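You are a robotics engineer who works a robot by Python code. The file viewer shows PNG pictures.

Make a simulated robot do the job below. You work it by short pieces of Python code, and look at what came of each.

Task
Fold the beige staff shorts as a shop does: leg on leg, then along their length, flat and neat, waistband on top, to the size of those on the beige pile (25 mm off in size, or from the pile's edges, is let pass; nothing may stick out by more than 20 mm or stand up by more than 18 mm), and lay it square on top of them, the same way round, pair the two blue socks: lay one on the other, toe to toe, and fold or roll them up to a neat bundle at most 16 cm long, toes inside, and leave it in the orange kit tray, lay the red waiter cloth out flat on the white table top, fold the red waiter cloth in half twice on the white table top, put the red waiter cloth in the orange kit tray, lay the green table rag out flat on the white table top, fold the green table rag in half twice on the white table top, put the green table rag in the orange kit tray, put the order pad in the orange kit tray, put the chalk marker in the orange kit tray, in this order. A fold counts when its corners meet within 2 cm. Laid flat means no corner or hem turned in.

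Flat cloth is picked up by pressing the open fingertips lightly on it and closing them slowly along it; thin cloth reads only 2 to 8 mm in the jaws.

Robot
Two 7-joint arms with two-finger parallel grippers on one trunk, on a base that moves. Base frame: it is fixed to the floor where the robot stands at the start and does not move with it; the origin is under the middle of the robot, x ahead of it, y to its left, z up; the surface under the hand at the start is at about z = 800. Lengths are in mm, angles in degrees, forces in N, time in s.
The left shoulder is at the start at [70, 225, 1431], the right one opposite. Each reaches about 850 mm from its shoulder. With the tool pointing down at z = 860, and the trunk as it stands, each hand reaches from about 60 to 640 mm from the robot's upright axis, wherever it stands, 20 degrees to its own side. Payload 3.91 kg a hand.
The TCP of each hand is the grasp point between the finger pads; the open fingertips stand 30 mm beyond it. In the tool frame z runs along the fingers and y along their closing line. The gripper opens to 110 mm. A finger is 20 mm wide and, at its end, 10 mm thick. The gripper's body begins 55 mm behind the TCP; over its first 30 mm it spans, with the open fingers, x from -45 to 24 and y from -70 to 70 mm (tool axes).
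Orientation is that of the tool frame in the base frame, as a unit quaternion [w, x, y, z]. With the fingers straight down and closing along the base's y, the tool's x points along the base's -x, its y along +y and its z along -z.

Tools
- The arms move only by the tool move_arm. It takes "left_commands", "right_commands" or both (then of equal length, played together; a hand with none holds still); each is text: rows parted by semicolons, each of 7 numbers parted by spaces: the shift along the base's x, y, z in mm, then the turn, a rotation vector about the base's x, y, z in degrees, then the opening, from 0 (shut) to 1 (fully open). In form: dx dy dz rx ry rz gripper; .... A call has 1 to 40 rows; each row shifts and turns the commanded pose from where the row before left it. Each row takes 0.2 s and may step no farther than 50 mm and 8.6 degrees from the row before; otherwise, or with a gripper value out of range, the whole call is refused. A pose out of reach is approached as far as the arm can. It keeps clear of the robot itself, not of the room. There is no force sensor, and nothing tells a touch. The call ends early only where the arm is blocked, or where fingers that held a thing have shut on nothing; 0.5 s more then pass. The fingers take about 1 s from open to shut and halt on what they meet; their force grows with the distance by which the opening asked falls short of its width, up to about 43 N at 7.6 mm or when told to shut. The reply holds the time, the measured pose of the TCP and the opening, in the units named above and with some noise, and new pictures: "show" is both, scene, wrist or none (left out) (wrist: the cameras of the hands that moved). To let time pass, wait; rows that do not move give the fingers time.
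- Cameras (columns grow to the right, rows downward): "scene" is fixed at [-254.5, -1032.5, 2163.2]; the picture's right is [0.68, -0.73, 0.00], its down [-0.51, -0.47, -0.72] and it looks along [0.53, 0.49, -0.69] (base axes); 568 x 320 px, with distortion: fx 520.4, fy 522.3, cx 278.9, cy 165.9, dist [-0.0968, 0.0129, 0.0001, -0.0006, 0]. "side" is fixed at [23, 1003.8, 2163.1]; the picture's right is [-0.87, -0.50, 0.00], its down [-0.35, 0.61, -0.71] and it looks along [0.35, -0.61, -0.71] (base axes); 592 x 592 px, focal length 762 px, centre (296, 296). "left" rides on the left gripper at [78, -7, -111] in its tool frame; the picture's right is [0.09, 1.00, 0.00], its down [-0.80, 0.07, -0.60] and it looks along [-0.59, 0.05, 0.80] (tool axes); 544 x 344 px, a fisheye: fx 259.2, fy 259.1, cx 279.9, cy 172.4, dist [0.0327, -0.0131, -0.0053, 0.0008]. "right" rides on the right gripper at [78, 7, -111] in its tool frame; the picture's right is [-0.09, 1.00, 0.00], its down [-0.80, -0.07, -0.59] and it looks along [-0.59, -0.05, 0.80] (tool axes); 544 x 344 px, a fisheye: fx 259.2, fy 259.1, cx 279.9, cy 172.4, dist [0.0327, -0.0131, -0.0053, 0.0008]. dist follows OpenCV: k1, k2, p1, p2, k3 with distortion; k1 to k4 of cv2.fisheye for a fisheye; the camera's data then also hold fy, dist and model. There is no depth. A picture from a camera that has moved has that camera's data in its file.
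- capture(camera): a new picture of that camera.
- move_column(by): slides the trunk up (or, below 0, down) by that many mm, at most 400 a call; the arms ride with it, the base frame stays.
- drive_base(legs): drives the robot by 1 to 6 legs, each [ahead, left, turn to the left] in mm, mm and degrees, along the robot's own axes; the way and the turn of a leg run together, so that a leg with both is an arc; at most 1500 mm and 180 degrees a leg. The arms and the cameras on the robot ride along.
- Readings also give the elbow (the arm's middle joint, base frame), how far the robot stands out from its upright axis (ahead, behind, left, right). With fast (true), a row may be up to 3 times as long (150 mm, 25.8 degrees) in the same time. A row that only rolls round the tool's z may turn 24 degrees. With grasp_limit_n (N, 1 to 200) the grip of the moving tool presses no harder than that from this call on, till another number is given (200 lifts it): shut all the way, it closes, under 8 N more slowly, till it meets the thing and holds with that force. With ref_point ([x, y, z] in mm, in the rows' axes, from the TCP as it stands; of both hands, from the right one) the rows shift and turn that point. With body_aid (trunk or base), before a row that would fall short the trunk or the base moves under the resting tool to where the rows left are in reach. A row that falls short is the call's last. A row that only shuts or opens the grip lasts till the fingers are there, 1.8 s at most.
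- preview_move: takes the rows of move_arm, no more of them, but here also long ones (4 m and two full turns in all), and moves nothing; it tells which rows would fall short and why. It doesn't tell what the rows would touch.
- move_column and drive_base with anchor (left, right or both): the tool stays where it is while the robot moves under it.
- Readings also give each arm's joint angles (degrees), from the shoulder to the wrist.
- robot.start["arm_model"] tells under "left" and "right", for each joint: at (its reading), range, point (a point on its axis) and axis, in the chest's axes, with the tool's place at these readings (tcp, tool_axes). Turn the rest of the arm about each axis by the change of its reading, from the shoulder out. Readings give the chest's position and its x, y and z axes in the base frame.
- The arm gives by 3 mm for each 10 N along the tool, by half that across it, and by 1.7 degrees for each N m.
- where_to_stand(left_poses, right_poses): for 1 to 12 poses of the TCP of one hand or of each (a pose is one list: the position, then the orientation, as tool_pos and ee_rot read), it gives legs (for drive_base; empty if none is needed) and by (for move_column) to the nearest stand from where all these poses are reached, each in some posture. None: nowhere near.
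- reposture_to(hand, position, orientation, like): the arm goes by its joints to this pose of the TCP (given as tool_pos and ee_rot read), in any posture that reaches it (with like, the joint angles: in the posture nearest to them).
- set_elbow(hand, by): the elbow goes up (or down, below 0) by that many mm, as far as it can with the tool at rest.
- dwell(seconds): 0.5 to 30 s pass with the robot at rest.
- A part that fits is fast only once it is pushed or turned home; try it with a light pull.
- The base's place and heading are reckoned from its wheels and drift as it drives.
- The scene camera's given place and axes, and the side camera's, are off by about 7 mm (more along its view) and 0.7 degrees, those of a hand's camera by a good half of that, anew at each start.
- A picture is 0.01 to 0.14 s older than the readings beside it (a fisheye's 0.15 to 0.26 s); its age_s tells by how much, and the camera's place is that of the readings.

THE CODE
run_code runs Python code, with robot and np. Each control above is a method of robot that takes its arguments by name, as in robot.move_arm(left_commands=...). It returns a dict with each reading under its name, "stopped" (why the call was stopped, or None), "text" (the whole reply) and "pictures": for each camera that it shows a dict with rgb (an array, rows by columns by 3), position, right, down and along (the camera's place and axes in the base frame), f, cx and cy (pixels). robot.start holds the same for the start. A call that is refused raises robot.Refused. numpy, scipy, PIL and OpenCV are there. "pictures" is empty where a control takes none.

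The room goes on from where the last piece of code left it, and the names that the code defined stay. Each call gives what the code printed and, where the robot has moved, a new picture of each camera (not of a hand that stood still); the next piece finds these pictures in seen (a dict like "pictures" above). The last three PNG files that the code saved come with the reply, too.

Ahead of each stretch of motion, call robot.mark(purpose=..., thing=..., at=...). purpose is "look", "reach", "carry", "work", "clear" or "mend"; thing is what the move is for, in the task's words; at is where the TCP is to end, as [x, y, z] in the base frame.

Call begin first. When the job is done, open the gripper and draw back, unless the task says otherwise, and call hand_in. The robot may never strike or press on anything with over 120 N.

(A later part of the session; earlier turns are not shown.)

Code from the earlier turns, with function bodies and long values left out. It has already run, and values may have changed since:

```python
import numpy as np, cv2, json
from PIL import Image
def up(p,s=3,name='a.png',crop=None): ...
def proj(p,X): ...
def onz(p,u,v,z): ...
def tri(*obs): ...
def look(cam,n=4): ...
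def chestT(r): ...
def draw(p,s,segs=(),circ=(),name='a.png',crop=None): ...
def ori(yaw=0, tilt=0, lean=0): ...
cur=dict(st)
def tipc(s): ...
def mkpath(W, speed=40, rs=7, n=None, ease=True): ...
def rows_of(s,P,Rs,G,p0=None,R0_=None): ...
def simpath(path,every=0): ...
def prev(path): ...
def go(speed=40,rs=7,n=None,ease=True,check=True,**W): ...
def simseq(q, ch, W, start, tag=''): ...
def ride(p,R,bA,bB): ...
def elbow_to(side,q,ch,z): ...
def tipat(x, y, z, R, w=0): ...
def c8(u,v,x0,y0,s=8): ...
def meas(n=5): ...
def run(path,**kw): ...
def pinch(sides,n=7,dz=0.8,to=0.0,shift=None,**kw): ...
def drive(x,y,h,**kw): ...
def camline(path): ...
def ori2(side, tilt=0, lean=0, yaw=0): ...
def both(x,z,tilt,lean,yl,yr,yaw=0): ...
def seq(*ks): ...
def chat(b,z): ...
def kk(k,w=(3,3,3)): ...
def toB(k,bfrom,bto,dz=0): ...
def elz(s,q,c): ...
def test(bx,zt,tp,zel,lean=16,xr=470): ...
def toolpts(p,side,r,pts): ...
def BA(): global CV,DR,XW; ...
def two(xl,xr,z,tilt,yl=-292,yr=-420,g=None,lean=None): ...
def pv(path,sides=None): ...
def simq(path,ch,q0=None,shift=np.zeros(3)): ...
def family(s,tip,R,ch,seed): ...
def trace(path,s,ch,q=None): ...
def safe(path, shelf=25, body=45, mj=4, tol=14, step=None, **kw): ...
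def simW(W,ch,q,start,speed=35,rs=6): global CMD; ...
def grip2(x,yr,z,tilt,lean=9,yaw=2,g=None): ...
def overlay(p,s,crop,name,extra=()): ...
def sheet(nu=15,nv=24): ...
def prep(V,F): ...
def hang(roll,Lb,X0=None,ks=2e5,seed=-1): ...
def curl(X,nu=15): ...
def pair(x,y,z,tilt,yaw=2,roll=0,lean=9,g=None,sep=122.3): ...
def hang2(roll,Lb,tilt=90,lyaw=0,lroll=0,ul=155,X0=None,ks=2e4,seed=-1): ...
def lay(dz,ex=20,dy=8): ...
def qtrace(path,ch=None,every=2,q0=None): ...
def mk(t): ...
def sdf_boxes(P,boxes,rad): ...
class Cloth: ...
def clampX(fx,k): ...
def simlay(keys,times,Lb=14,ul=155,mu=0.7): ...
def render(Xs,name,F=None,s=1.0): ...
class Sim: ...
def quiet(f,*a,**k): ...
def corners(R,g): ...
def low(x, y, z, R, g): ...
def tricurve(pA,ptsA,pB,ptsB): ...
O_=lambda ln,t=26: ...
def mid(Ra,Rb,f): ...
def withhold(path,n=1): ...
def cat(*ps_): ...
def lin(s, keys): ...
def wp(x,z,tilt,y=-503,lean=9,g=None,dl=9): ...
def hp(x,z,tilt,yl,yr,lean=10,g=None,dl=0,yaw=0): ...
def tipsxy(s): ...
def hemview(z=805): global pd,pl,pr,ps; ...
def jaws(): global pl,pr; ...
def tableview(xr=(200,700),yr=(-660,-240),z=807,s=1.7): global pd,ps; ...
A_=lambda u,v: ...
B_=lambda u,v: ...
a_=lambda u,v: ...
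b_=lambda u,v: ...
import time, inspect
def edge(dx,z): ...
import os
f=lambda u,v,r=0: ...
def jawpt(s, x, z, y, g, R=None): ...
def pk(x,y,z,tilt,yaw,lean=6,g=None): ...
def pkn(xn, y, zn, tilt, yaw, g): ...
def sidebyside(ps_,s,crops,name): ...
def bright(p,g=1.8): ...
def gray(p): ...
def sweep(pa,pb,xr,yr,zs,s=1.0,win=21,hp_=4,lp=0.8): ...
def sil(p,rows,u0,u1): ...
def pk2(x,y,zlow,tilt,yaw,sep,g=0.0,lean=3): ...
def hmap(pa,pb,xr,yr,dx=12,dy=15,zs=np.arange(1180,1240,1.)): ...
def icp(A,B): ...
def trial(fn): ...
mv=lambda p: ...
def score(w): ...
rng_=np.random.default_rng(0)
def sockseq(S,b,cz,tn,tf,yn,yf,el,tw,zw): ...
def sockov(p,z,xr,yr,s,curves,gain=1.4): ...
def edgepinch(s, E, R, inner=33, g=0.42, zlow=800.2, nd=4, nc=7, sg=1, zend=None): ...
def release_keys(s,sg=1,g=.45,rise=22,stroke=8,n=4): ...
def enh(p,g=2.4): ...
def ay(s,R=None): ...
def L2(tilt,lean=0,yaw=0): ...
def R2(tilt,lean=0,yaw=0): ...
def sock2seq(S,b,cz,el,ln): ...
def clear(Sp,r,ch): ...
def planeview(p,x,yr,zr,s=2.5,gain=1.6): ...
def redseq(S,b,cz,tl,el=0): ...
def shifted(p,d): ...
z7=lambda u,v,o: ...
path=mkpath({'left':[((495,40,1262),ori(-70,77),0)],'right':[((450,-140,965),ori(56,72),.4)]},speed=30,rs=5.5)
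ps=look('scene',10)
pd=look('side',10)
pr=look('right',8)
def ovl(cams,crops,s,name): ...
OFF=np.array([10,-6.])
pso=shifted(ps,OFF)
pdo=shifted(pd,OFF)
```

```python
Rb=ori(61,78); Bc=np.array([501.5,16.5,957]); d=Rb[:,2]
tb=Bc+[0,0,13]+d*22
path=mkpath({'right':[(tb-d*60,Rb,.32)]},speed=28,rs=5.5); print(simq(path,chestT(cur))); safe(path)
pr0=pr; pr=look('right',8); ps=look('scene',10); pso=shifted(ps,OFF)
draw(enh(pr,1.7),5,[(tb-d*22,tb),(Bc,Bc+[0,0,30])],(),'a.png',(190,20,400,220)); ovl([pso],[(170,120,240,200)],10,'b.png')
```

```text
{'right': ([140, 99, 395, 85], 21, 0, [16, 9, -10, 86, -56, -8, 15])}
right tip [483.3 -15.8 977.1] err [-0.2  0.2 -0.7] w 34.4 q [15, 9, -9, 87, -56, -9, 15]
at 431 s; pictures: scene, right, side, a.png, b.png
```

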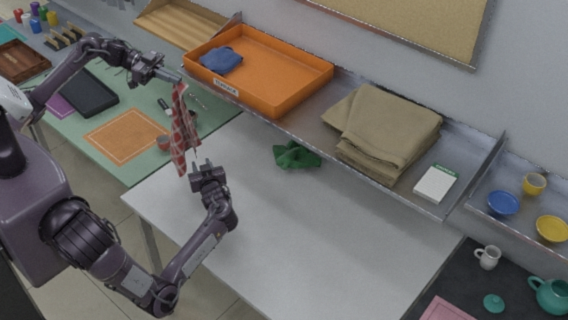

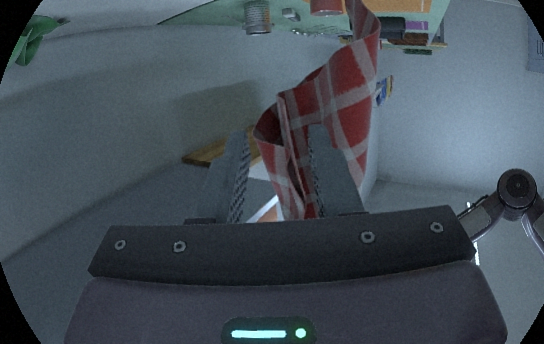

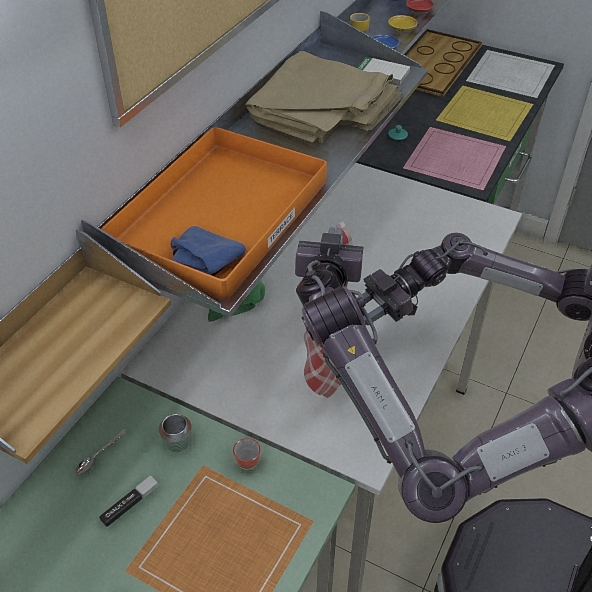

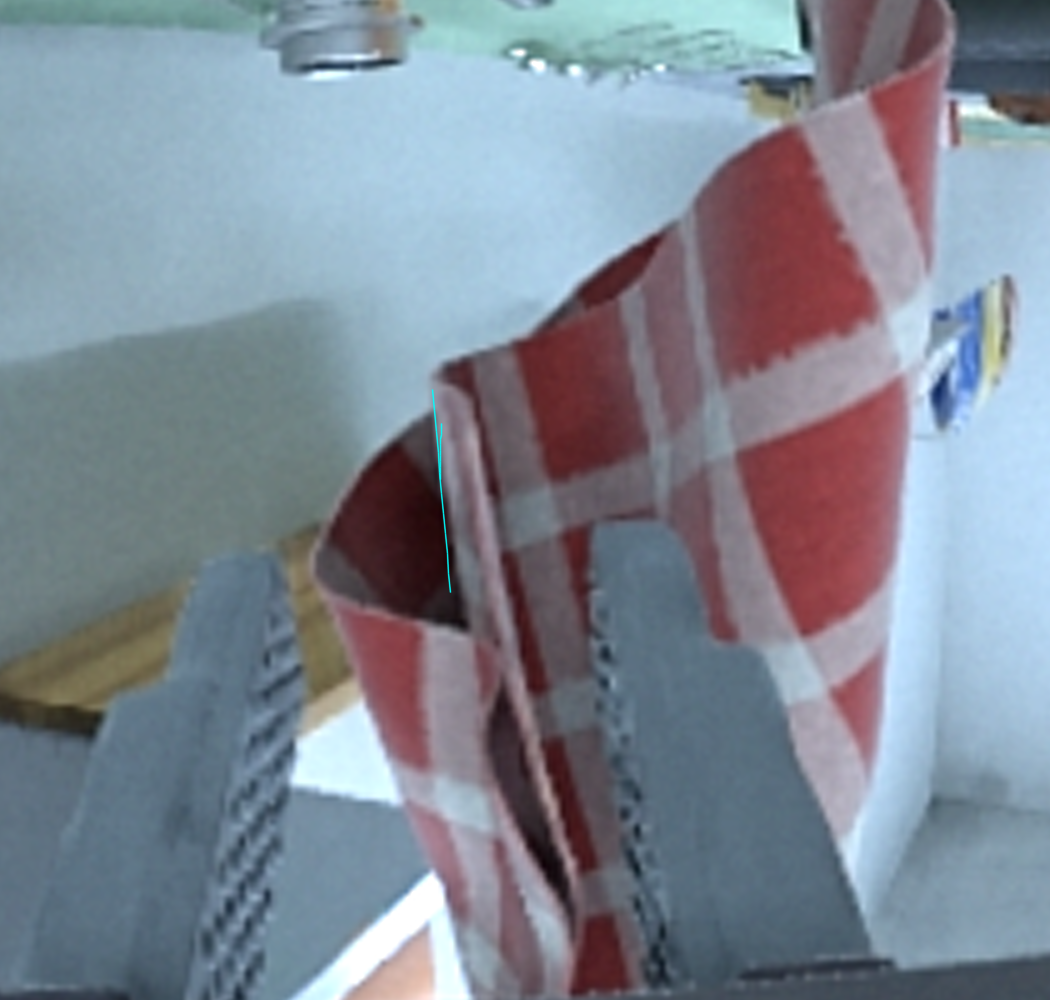

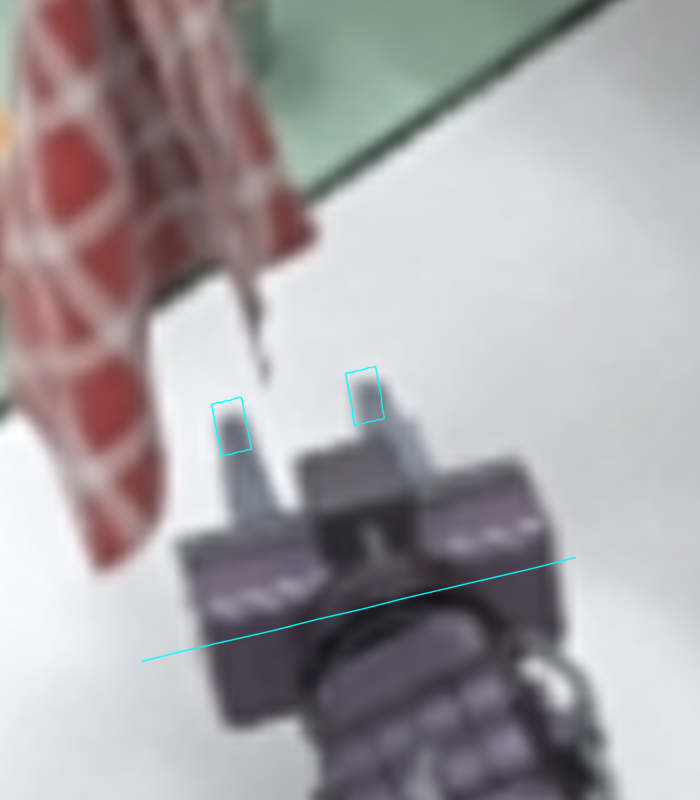

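```python
c1=tri((pr0,321.2,105.3),(pr,282.6,98)); c2=tri((pr0,316.2,104.5),(pr,276.6,95.2)); print(c1,c2,tri((pso,196.3,157.5),(pr,282.6,98)),tri((pso,196.3,157.5),(pr,276.6,95.2)))
tb=np.array([499.,17.5,970])+d*22
path=mkpath({'right':[(tb,Rb,.32)]},speed=20); safe(path)
pr=look('right',8); up(enh(pr,1.7),5,'a.png',(190,20,400,220))
```

```text
(array([509.4,  38.1, 960.3]), [0.9, 0.9]) (array([528.6,  61. , 961.1]), [1.1, 1.1]) (array([498. ,  19.6, 957.9]), [0.0, 0.0]) (array([501. ,  20.6, 955.7]), [1.9, 1.9])
right tip [508.6  36.4 964.4] err [-0.8  0.  -1. ] w 34.4 q [21, 4, -15, 77, -50, -10, 11]
at 433 s; pictures: scene, right, side, a.png
```

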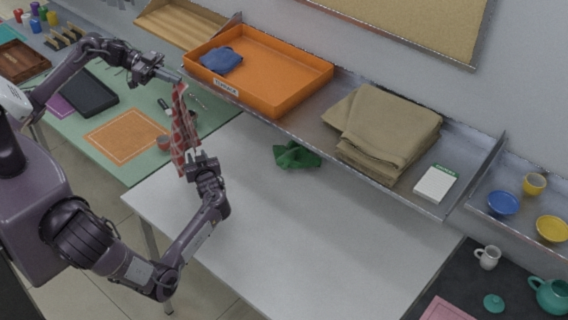

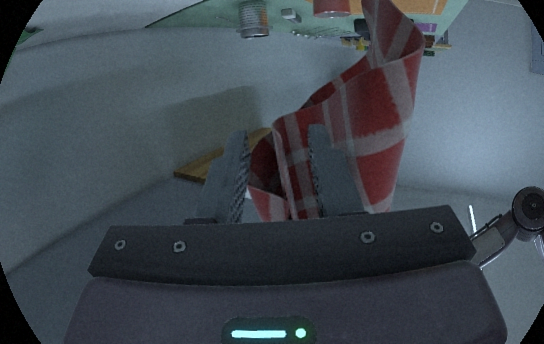

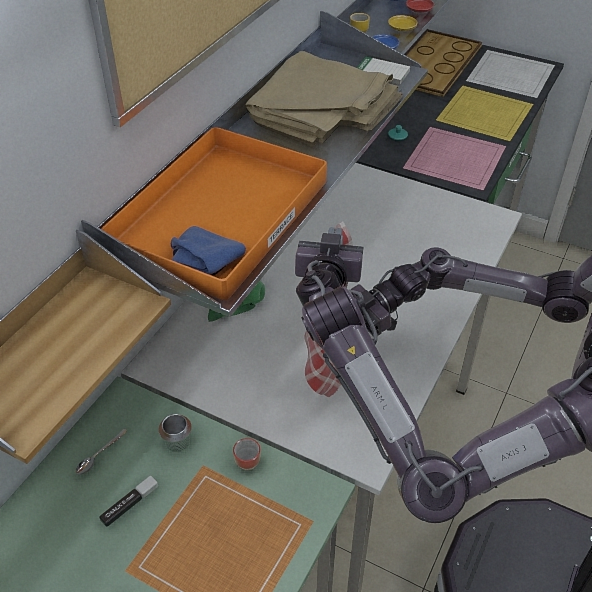

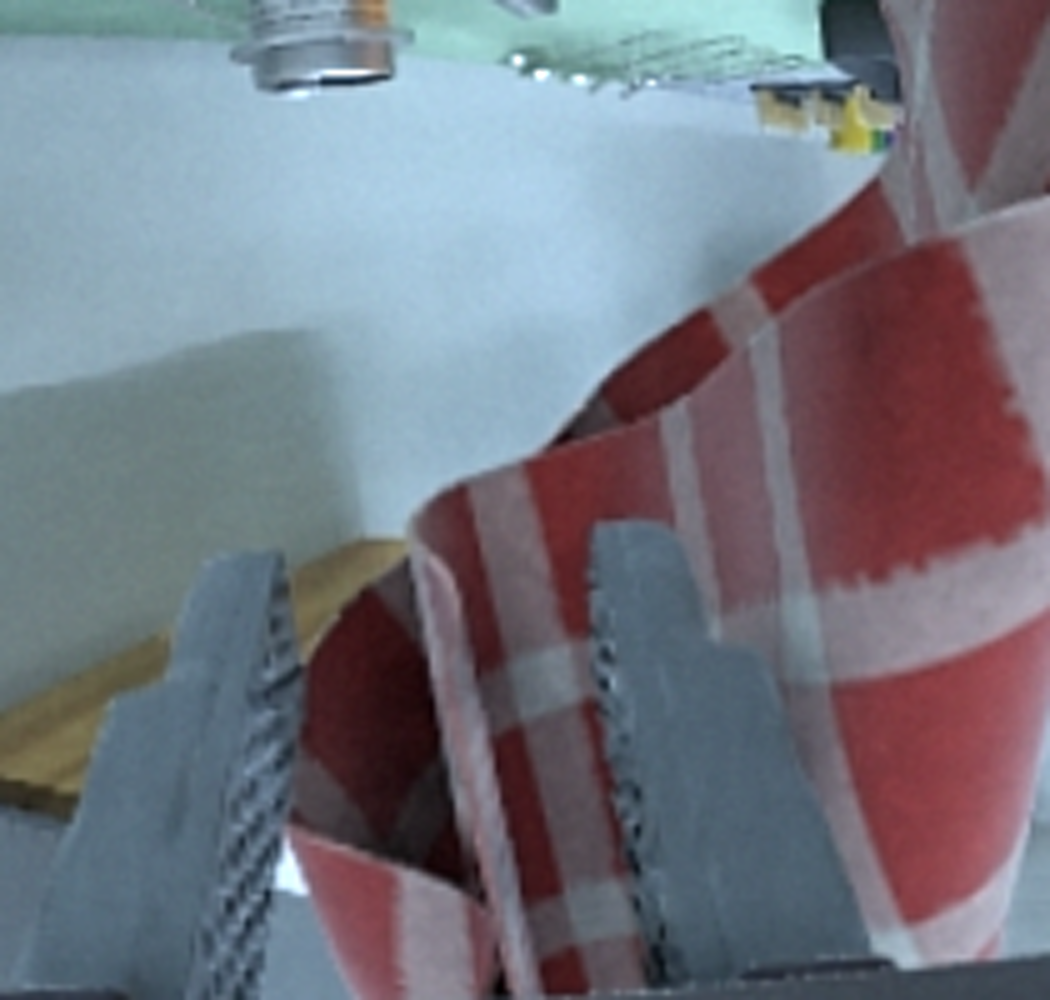

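```python
pr2=pr; pr1_=dict(pr); 
ps=look('scene',10); pso=shifted(ps,OFF)
print(tri((pr0,321.2,105.3),(pr,280,134.6)))
for X in([498,19.6,957.9],[503,28,959],[509.4,38.1,960.3]): print(X,((proj(pr,X)+.5-[190,20])*5).round())
ovl([pso],[(170,120,240,200)],10,'b.png')
```

```text
(array([506.6,  33.7, 959.8]), [1.3, 1.3])
[498, 19.6, 957.9] [443. 598.]
[503, 28, 959] [443. 582.]
[509.4, 38.1, 960.3] [440. 565.]
at 433 s; pictures: b.png
```

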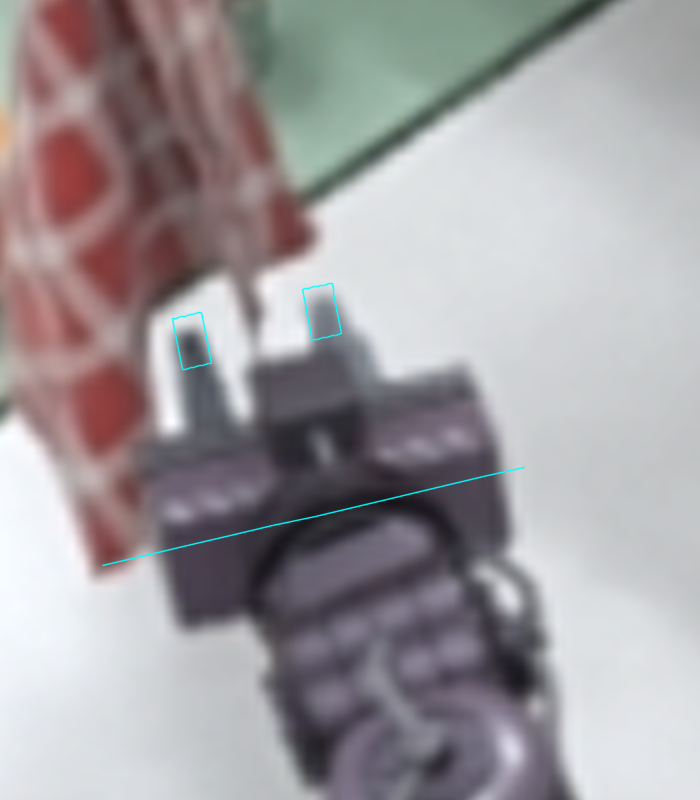

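```python
t=tipc('right')+d*6+[0,0,4]
safe(lin('right',[(t,Rb,.3,1),(t,Rb,0,4),(t,Rb,0,2)]))
pr=look('right',8); up(enh(pr,1.7),5,'a.png',(190,20,400,220))
def holdseq(S,tl,tr,xx,zz):
    S.arms({'left':[((490,90,1225),ori(-45,70),0),((xx,120,zz),ori(-10,tl),0)],'right':[((495,-70,1040),mid(Rb,R2(tr,10),.5),0),((xx,-140,zz),R2(tr,10),0)]},'spread')
    S.arms({'left':[((380,120,1020),ori(-5,50),0),((380,120,950),ori(-5,45),0)],'right':[((380,-140,1020),R2(50,10),0),((380,-140,950),R2(45,10),0)]},'down')
    S.arms({'left':[((520,120,870),ori(0,40),0),((640,120,815),ori(0,32),0)],'right':[((520,-140,870),R2(40,8),0),((640,-140,815),R2(30,6),0)]},'lay')
S=Sim(); holdseq(S,62,60,450,1150)
```

```text
right tip [511.1  40.9 967.5] err [-1.2 -0.6 -0.7] w 1.9 q [21, 4, -15, 77, -50, -10, 10]
spread l [450, 120, 1150] ([112, 99, 369, 99], 12, 0, [45, 55, -32, 132, -68, -51, 118]) elb [105, 423, 1162] gap 166
spread r [450, -140, 1150] ([98, 99, 369, 73], 0, 0, [55, 39, -40, 127, -84, -59, 47]) elb [174, -445, 1153] gap 166
down l [380, 120, 950] ([207, 99, 491, 99], 5, 0, [29, 60, -52, 130, -39, -61, 104]) elb [56, 435, 1140] gap 153
down r [380, -140, 950] ([206, 99, 490, 99], 0, 0, [40, 54, -65, 128, -36, -60, 20]) elb [97, -499, 1138] gap 153
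lay l [640, 120, 815] ([102, 65, 269, 99], 18, 0, [56, 14, -58, 39, -34, -35, 76]) elb [217, 240, 1122] gap 131
lay r [640, -140, 815] ([85, 52, 243, 99], 20, 0, [61, 6, -66, 29, -38, -25, -6]) elb [233, -280, 1140] gap 131
at 435 s; pictures: scene, right, side, a.png
```

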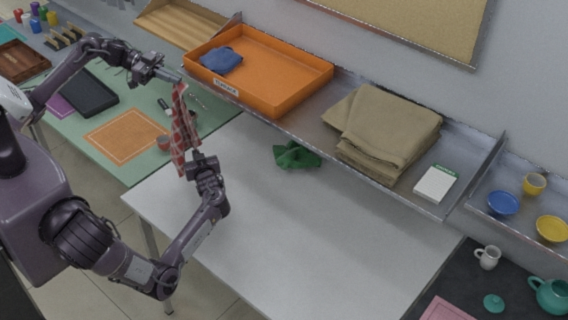

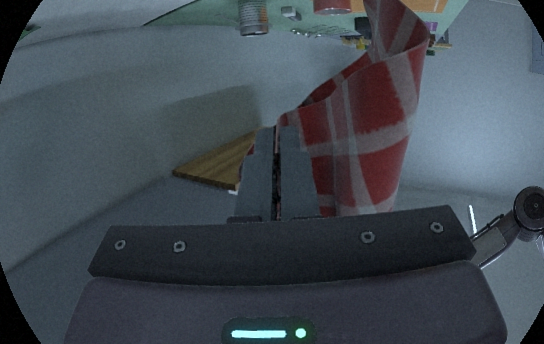

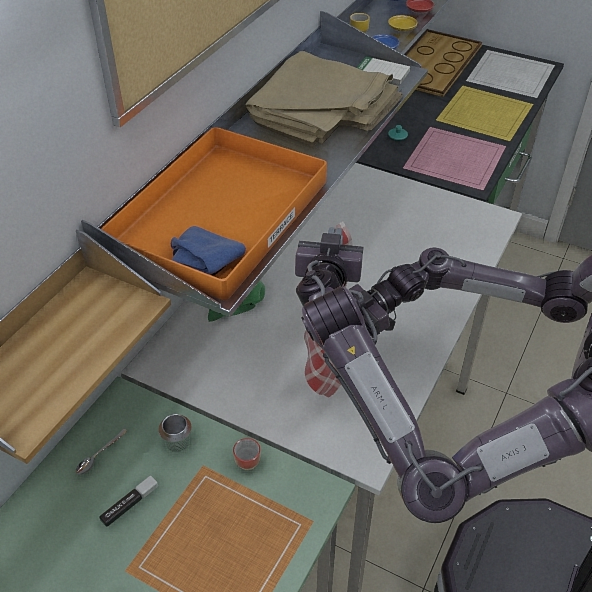

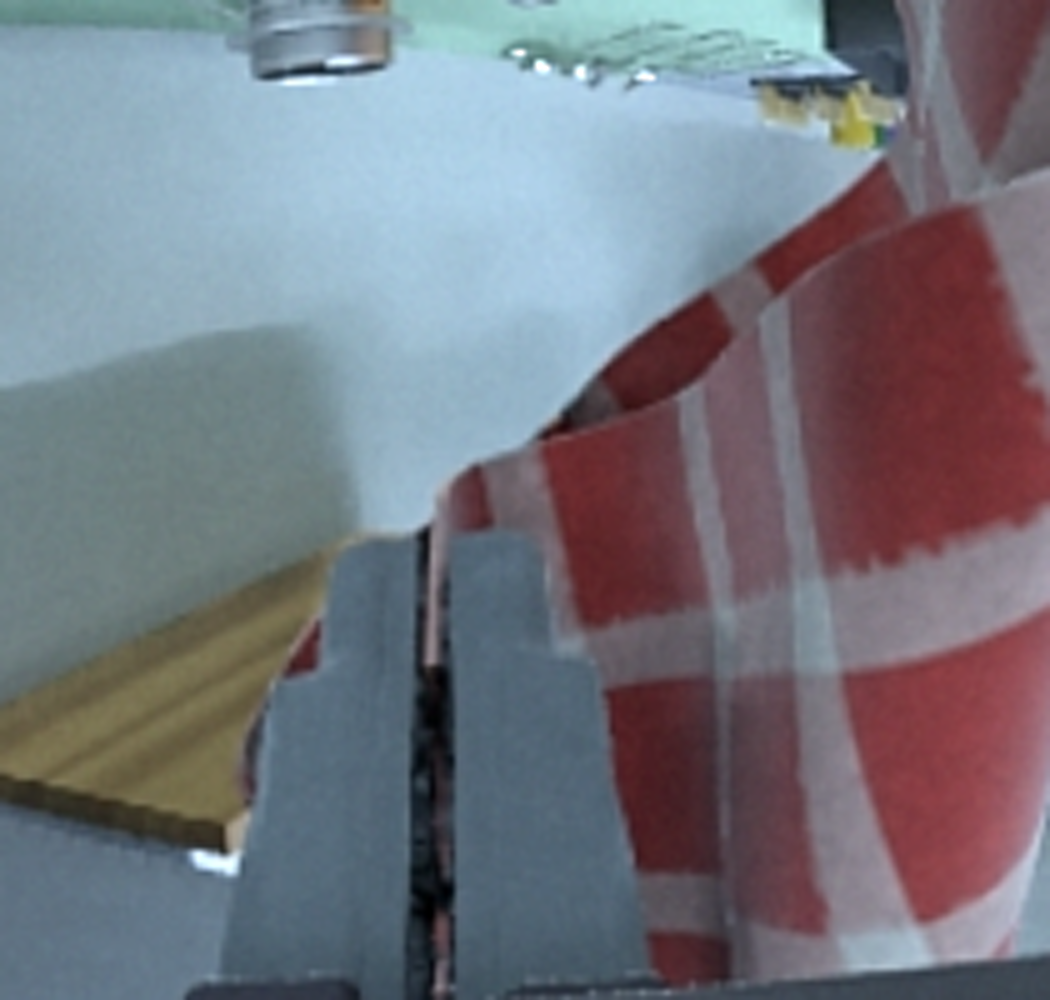

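```python
def holdseq(S,tl,yl,tr,lr,yr_,xx,zz,yc):
    S.arms({'left':[((490,yc+110,1215),mid(ori(-70,77),ori(yl,tl),.5),0),((xx,yc+130,zz),ori(yl,tl),0)],'right':[((490,yc-70,1030),mid(Rb,R2(tr,lr,yr_),.5),0),((xx,yc-130,zz),R2(tr,lr,yr_),0)]},'spread')
    S.arms({'left':[((385,yc+135,1040),ori(yl,tl-4),0),((520,yc+135,905),ori(-5,45),0),((645,yc+135,812),ori(0,32),0)],'right':[((385,yc-135,1040),R2(tr-4,lr,yr_),0),((520,yc-135,905),R2(42,10,5),0),((645,yc-135,812),R2(30,6),0)]},'lay')
res=[]; t0=time.time()
while time.time()-t0<30:
    a=(int(rng_.uniform(55,80)),int(rng_.uniform(-40,0)),int(rng_.uniform(55,80)),int(rng_.uniform(0,35)),int(rng_.uniform(0,30)),400,1110,-35)
    w,log=trial(lambda S:holdseq(S,*a)); res.append((score(w),a,w))
res.sort(key=lambda r:-r[0])
for r in res[:6]: print(r)
S=Sim(); holdseq(S,*res[0][1])
```

```text
(21, (55, -39, 74, 30, 24, 400, 1110, -35), {'shelf': 101, 'table': 49, 'body': 75, 'mj': 11, 'err': 0, 'gap': 150})
(18, (55, -39, 67, 31, 19, 400, 1110, -35), {'shelf': 98, 'table': 49, 'body': 75, 'mj': 10, 'err': 0, 'gap': 148})
(18, (58, -39, 63, 34, 20, 400, 1110, -35), {'shelf': 95, 'table': 49, 'body': 76, 'mj': 10, 'err': 0, 'gap': 157})
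(15, (55, -36, 59, 29, 17, 400, 1110, -35), {'shelf': 94, 'table': 49, 'body': 76, 'mj': 9, 'err': 0, 'gap': 157})
(15, (59, -38, 57, 19, 22, 400, 1110, -35), {'shelf': 93, 'table': 49, 'body': 75, 'mj': 9, 'err': 0, 'gap': 157})
(12, (76, -37, 56, 31, 17, 400, 1110, -35), {'shelf': 92, 'table': 49, 'body': 76, 'mj': 8, 'err': 0, 'gap': 147})
spread l [400, 95, 1110] ([111, 99, 367, 99], 11, 0, [34, 70, -27, 132, -52, -16, 93]) elb [42, 462, 1195] gap 272
spread r [400, -165, 1110] ([101, 98, 367, 75], 20, 0, [0, 41, 7, 123, -55, 2, -29]) elb [-13, -466, 1053] gap 272
lay l [645, 100, 812] ([109, 62, 264, 99], 11, 0, [54, 9, -49, 35, -29, -40, 65]) elb [216, 216, 1113] gap 150
lay r [645, -170, 812] ([104, 49, 238, 99], 20, 0, [50, 5, -30, 33, -27, -42, -43]) elb [208, -283, 1099] gap 150
at 435 s; pictures: none, as the robot has not moved
```

```python
robot.mark(purpose='work',thing='red waiter cloth',at=[410,-35,1140])
RL=ori(-38,56); RR=R2(60,30,20); yc=-35
path=mkpath({'left':[((480,yc+110,1215),mid(ori(-70,77),RL,.5),0),((410,yc+132,1125),RL,0)],'right':[((480,yc-70,1035),mid(Rb,RR,.5),0),((410,yc-132,1125),RR,0)]},speed=24,rs=6)
T=[path[s][0]+30*path[s][1][:,:,2] for s in path]; print(np.linalg.norm(T[0]-T[1],axis=1).round(),simq(path,chestT(cur)))
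safe(path)
time.sleep(2); ps=look('scene',8); pd=look('side',8)
sidebyside([enh(ps,1.4),enh(pd,1.4)],4.5,[(100,90,280,270),(290,240,470,420)],'a.png')
```

```text
[289. 281. 274. 268. 263. 259. 256. 254. 252. 251. 251. 253. 257. 262. 264.] {'left': ([111, 99, 367, 99], 13, 0, [37, 67, -26, 131, -55, -16, 94]), 'right': ([99, 98, 367, 75], 13, 0, [17, 43, 3, 122, -71, -7, -9])}
left tip [ 409.4   94.7 1125.8] err [-0.5 -2.1  0.7] w 2.1 q [37, 69, -26, 132, -54, -15, 95]
right tip [ 408.4 -166.3 1124.9] err [-1.6  0.7 -0.1] w 1.9 q [16, 45, 2, 123, -68, -6, -7]
at 441 s; pictures: scene, right, left, side, a.png
```

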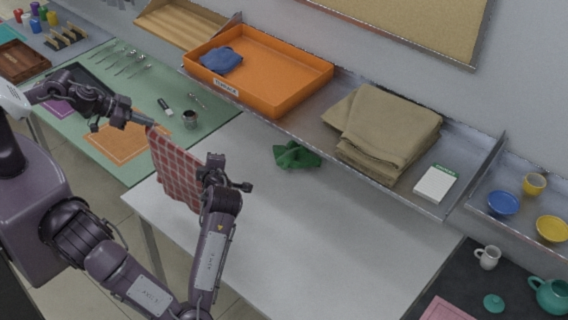

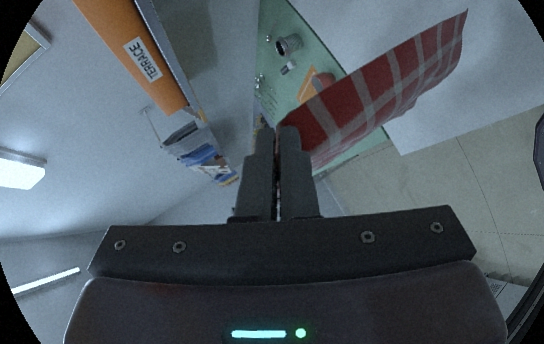

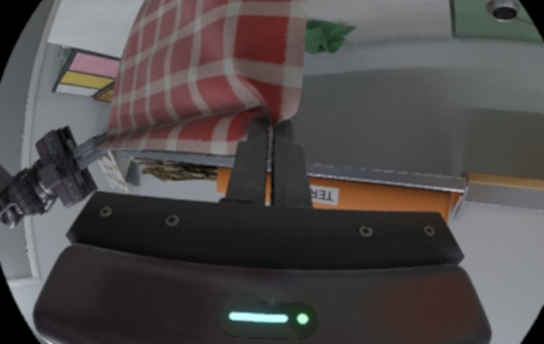

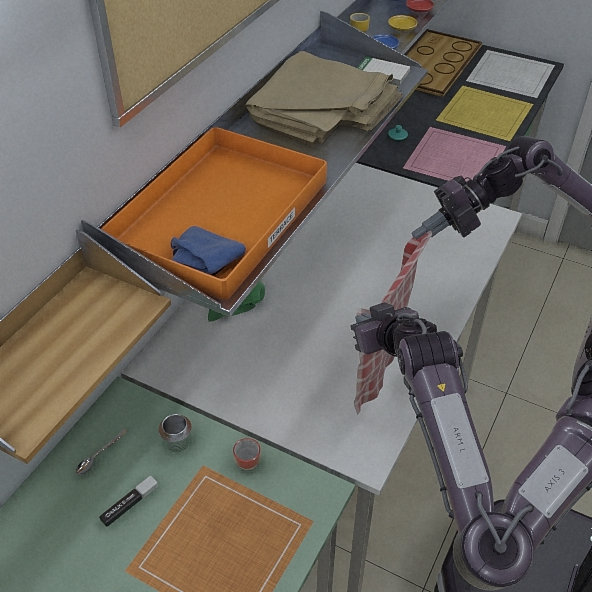

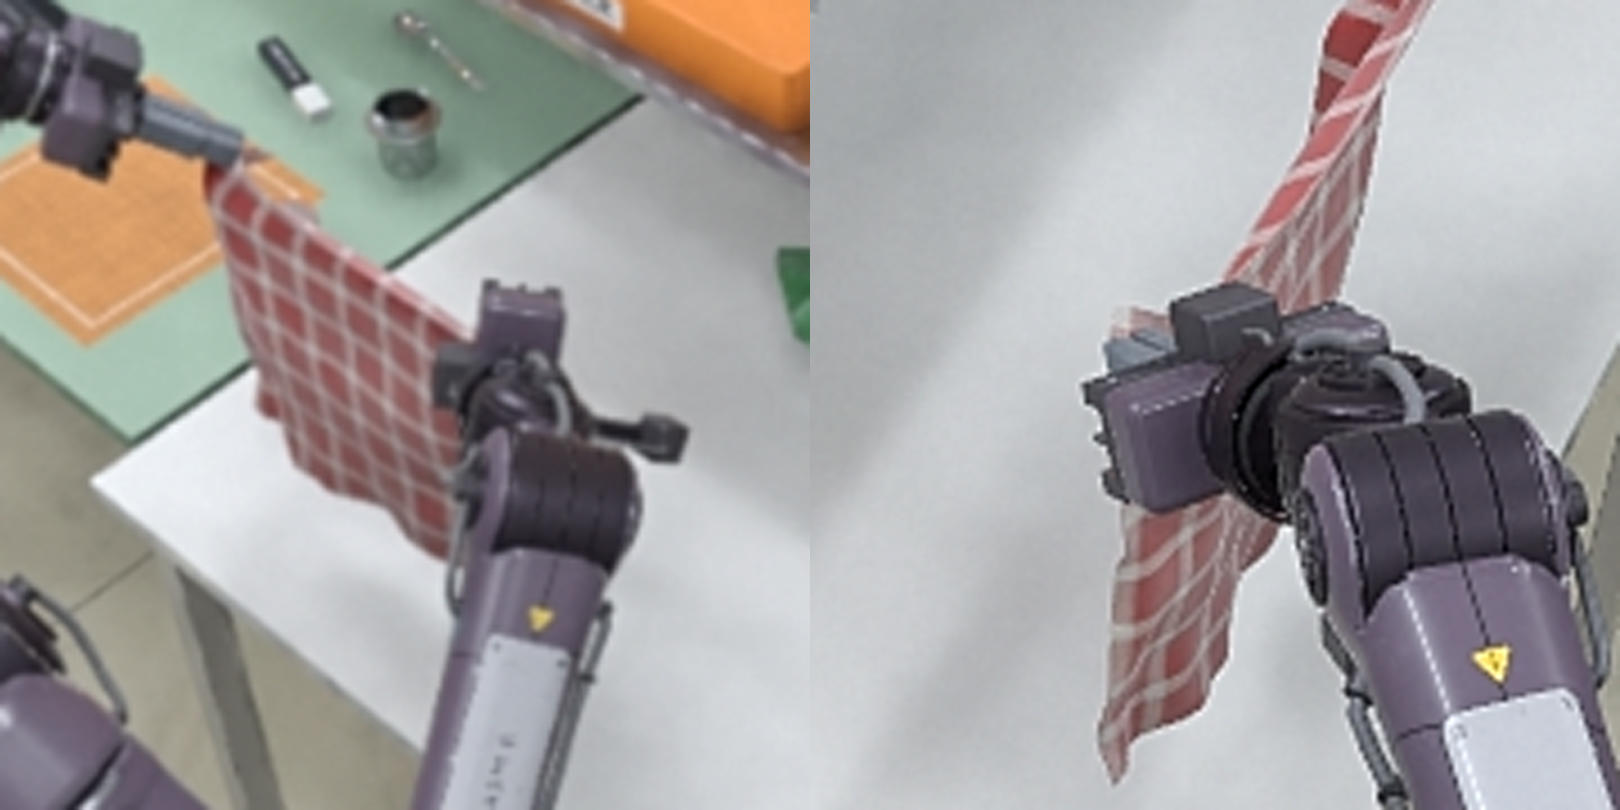

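```python
pso=shifted(ps,OFF); pdo=shifted(pd,OFF); pr=look('right',8); pl=look('left',8)
print('LL',tri((pso,157.5,181),(pdo,357.5,413)),'flute',tri((pso,165.5,193.5),(pdo,377.5,397)),'LR',tri((pr,467,9),(pdo,402,265)))
for z in(820,830,840): print(onz(pr,467,9,z).round(),onz(pr,457,66,z).round())
sidebyside([enh(pl,1.4),enh(pr,1.7)],3.2,[(80,0,330,190),(240,0,490,190)],'a.png')
up(enh(pd,1.4),7,'b.png',(340,215,450,420))
```

```text
LL (array([386.6, 110.4, 867.1]), [0.1, 0.1]) flute (array([370.4,  48.4, 861.9]), [0.8, 0.8]) LR (array([ 431.2, -223.6,  985.9]), [16.1, 16.1])
[ 443. -144.  820.] [391. -71. 820.]
[ 441. -149.  830.] [391. -78. 830.]
[ 440. -154.  840.] [391. -85. 840.]
at 441 s; pictures: a.png, b.png
```

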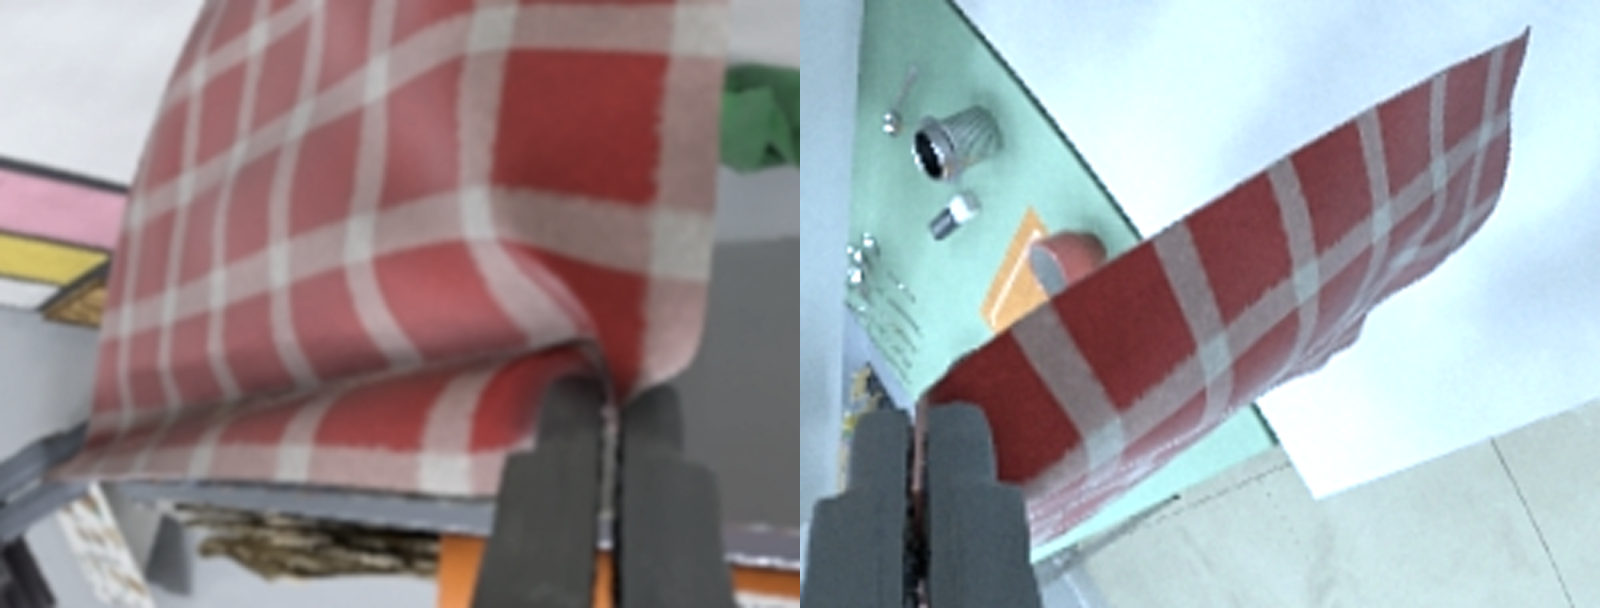

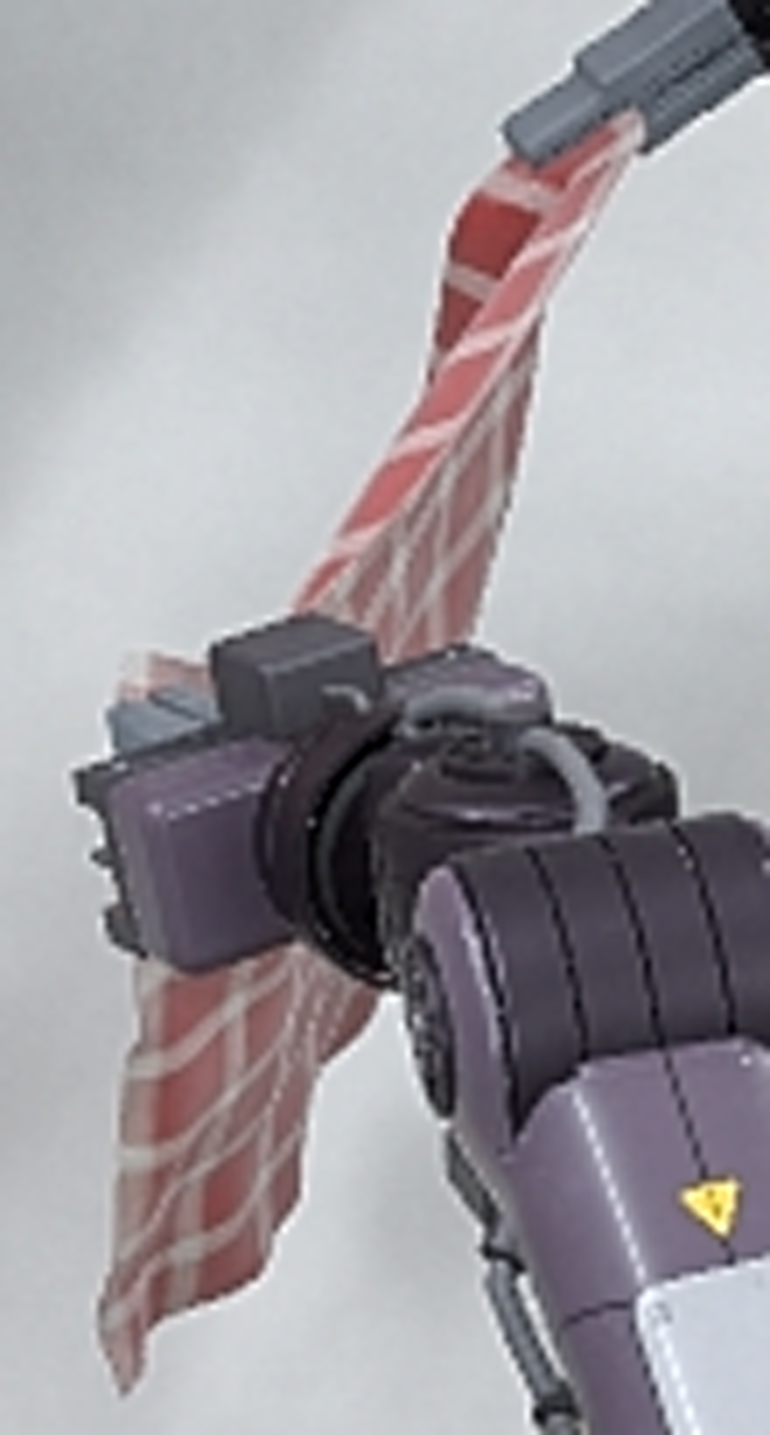

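```python
def H(x,z,Rl,Rr,sep=257,dl=0): return {'left':((x+dl,yc+sep/2,z),Rl,0),'right':((x,yc-sep/2,z),Rr,0)}
W=seq(H(375,1088,ori(-38,54),R2(54,30,20)),H(385,1060,ori(-36,52),R2(50,28,20)),H(425,1030,ori(-30,50),R2(46,24,16)),H(520,935,ori(-15,45),R2(40,14,8)),H(605,852,ori(-5,40),R2(34,8,2)))
path=mkpath(W,speed=22,rs=5); print(simq(path,chestT(cur))); safe(path)
tableview(xr=(280,760),yr=(-260,180),z=802); pl=look('left',8); pr=look('right',8)
```

```text
{'left': ([133, 81, 310, 99], 7, 0, [45, 24, -53, 66, -28, -44, 72]), 'right': ([99, 82, 287, 99], 13, 0, [43, 18, -38, 60, -38, -43, -23])}
left tip [604.6  92.6 852.5] err [-0.5 -1.   0.4] w 1.9 q [44, 25, -52, 69, -28, -45, 72]
right tip [ 604.1 -163.2  851.7] err [-0.9  0.3 -0.3] w 1.9 q [42, 19, -39, 63, -39, -44, -22]
at 446 s; pictures: scene, right, left, side, b.png
```

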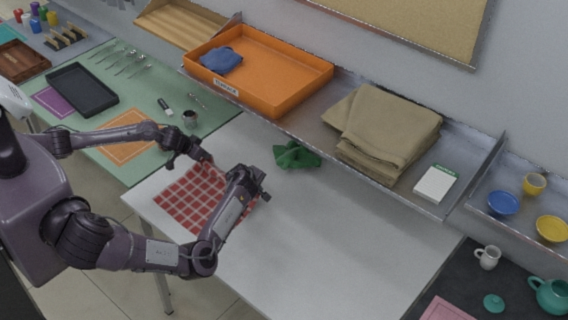

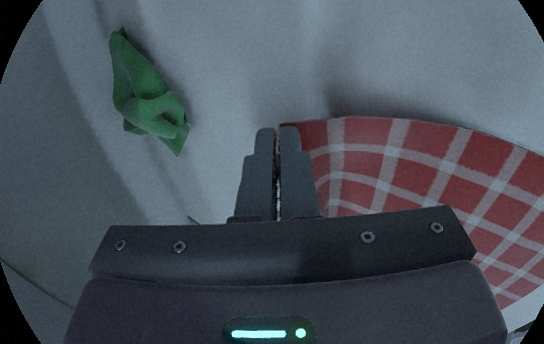

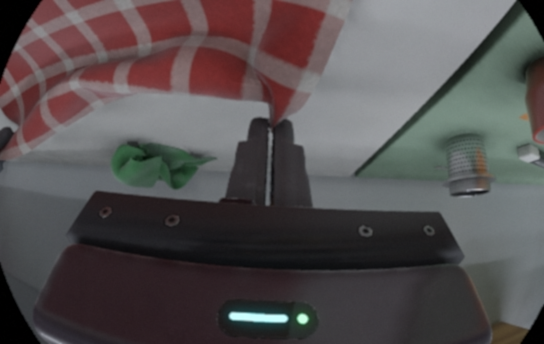

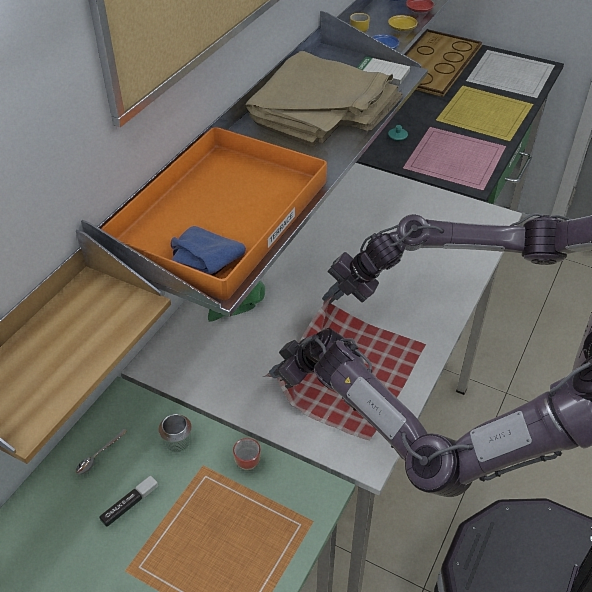

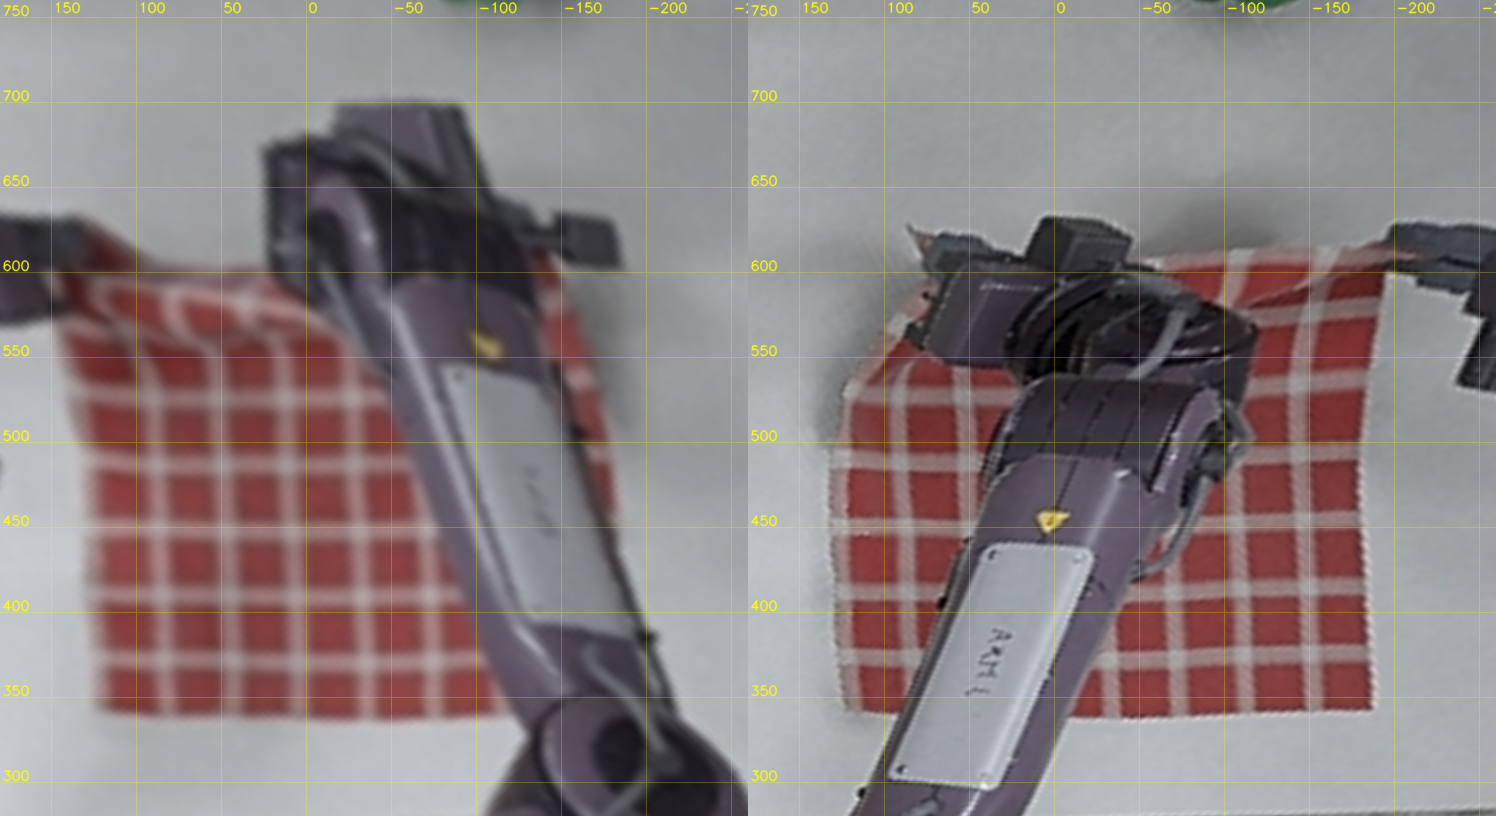

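```python
W=seq(H(640,826,ori(0,36),R2(30,6),258),H(662,811,ori(0,33),R2(27,5),259))
path=mkpath(W,speed=14,rs=5); print(simq(path,chestT(cur))); safe(path)
tableview(xr=(280,760),yr=(-260,180),z=802); jaws()
```

```text
{'left': ([101, 58, 247, 99], 20, 0, [59, 3, -51, 22, -26, -34, 62]), 'right': ([89, 53, 215, 99], 4, 0, [62, -6, -7, 7, -6, -41, -77])}
left tip [661.6  94.7 811.6] err [-0.5  0.1  0.5] w 1.9 q [57, 6, -51, 29, -27, -36, 64]
right tip [ 666.4 -163.3  809.4] err [ 4.3  1.1 -1.7] w 1.9 q [62, -5, -13, 7, -10, -40, -70]
at 449 s; pictures: scene, right, left, side, b.png, a.png
```

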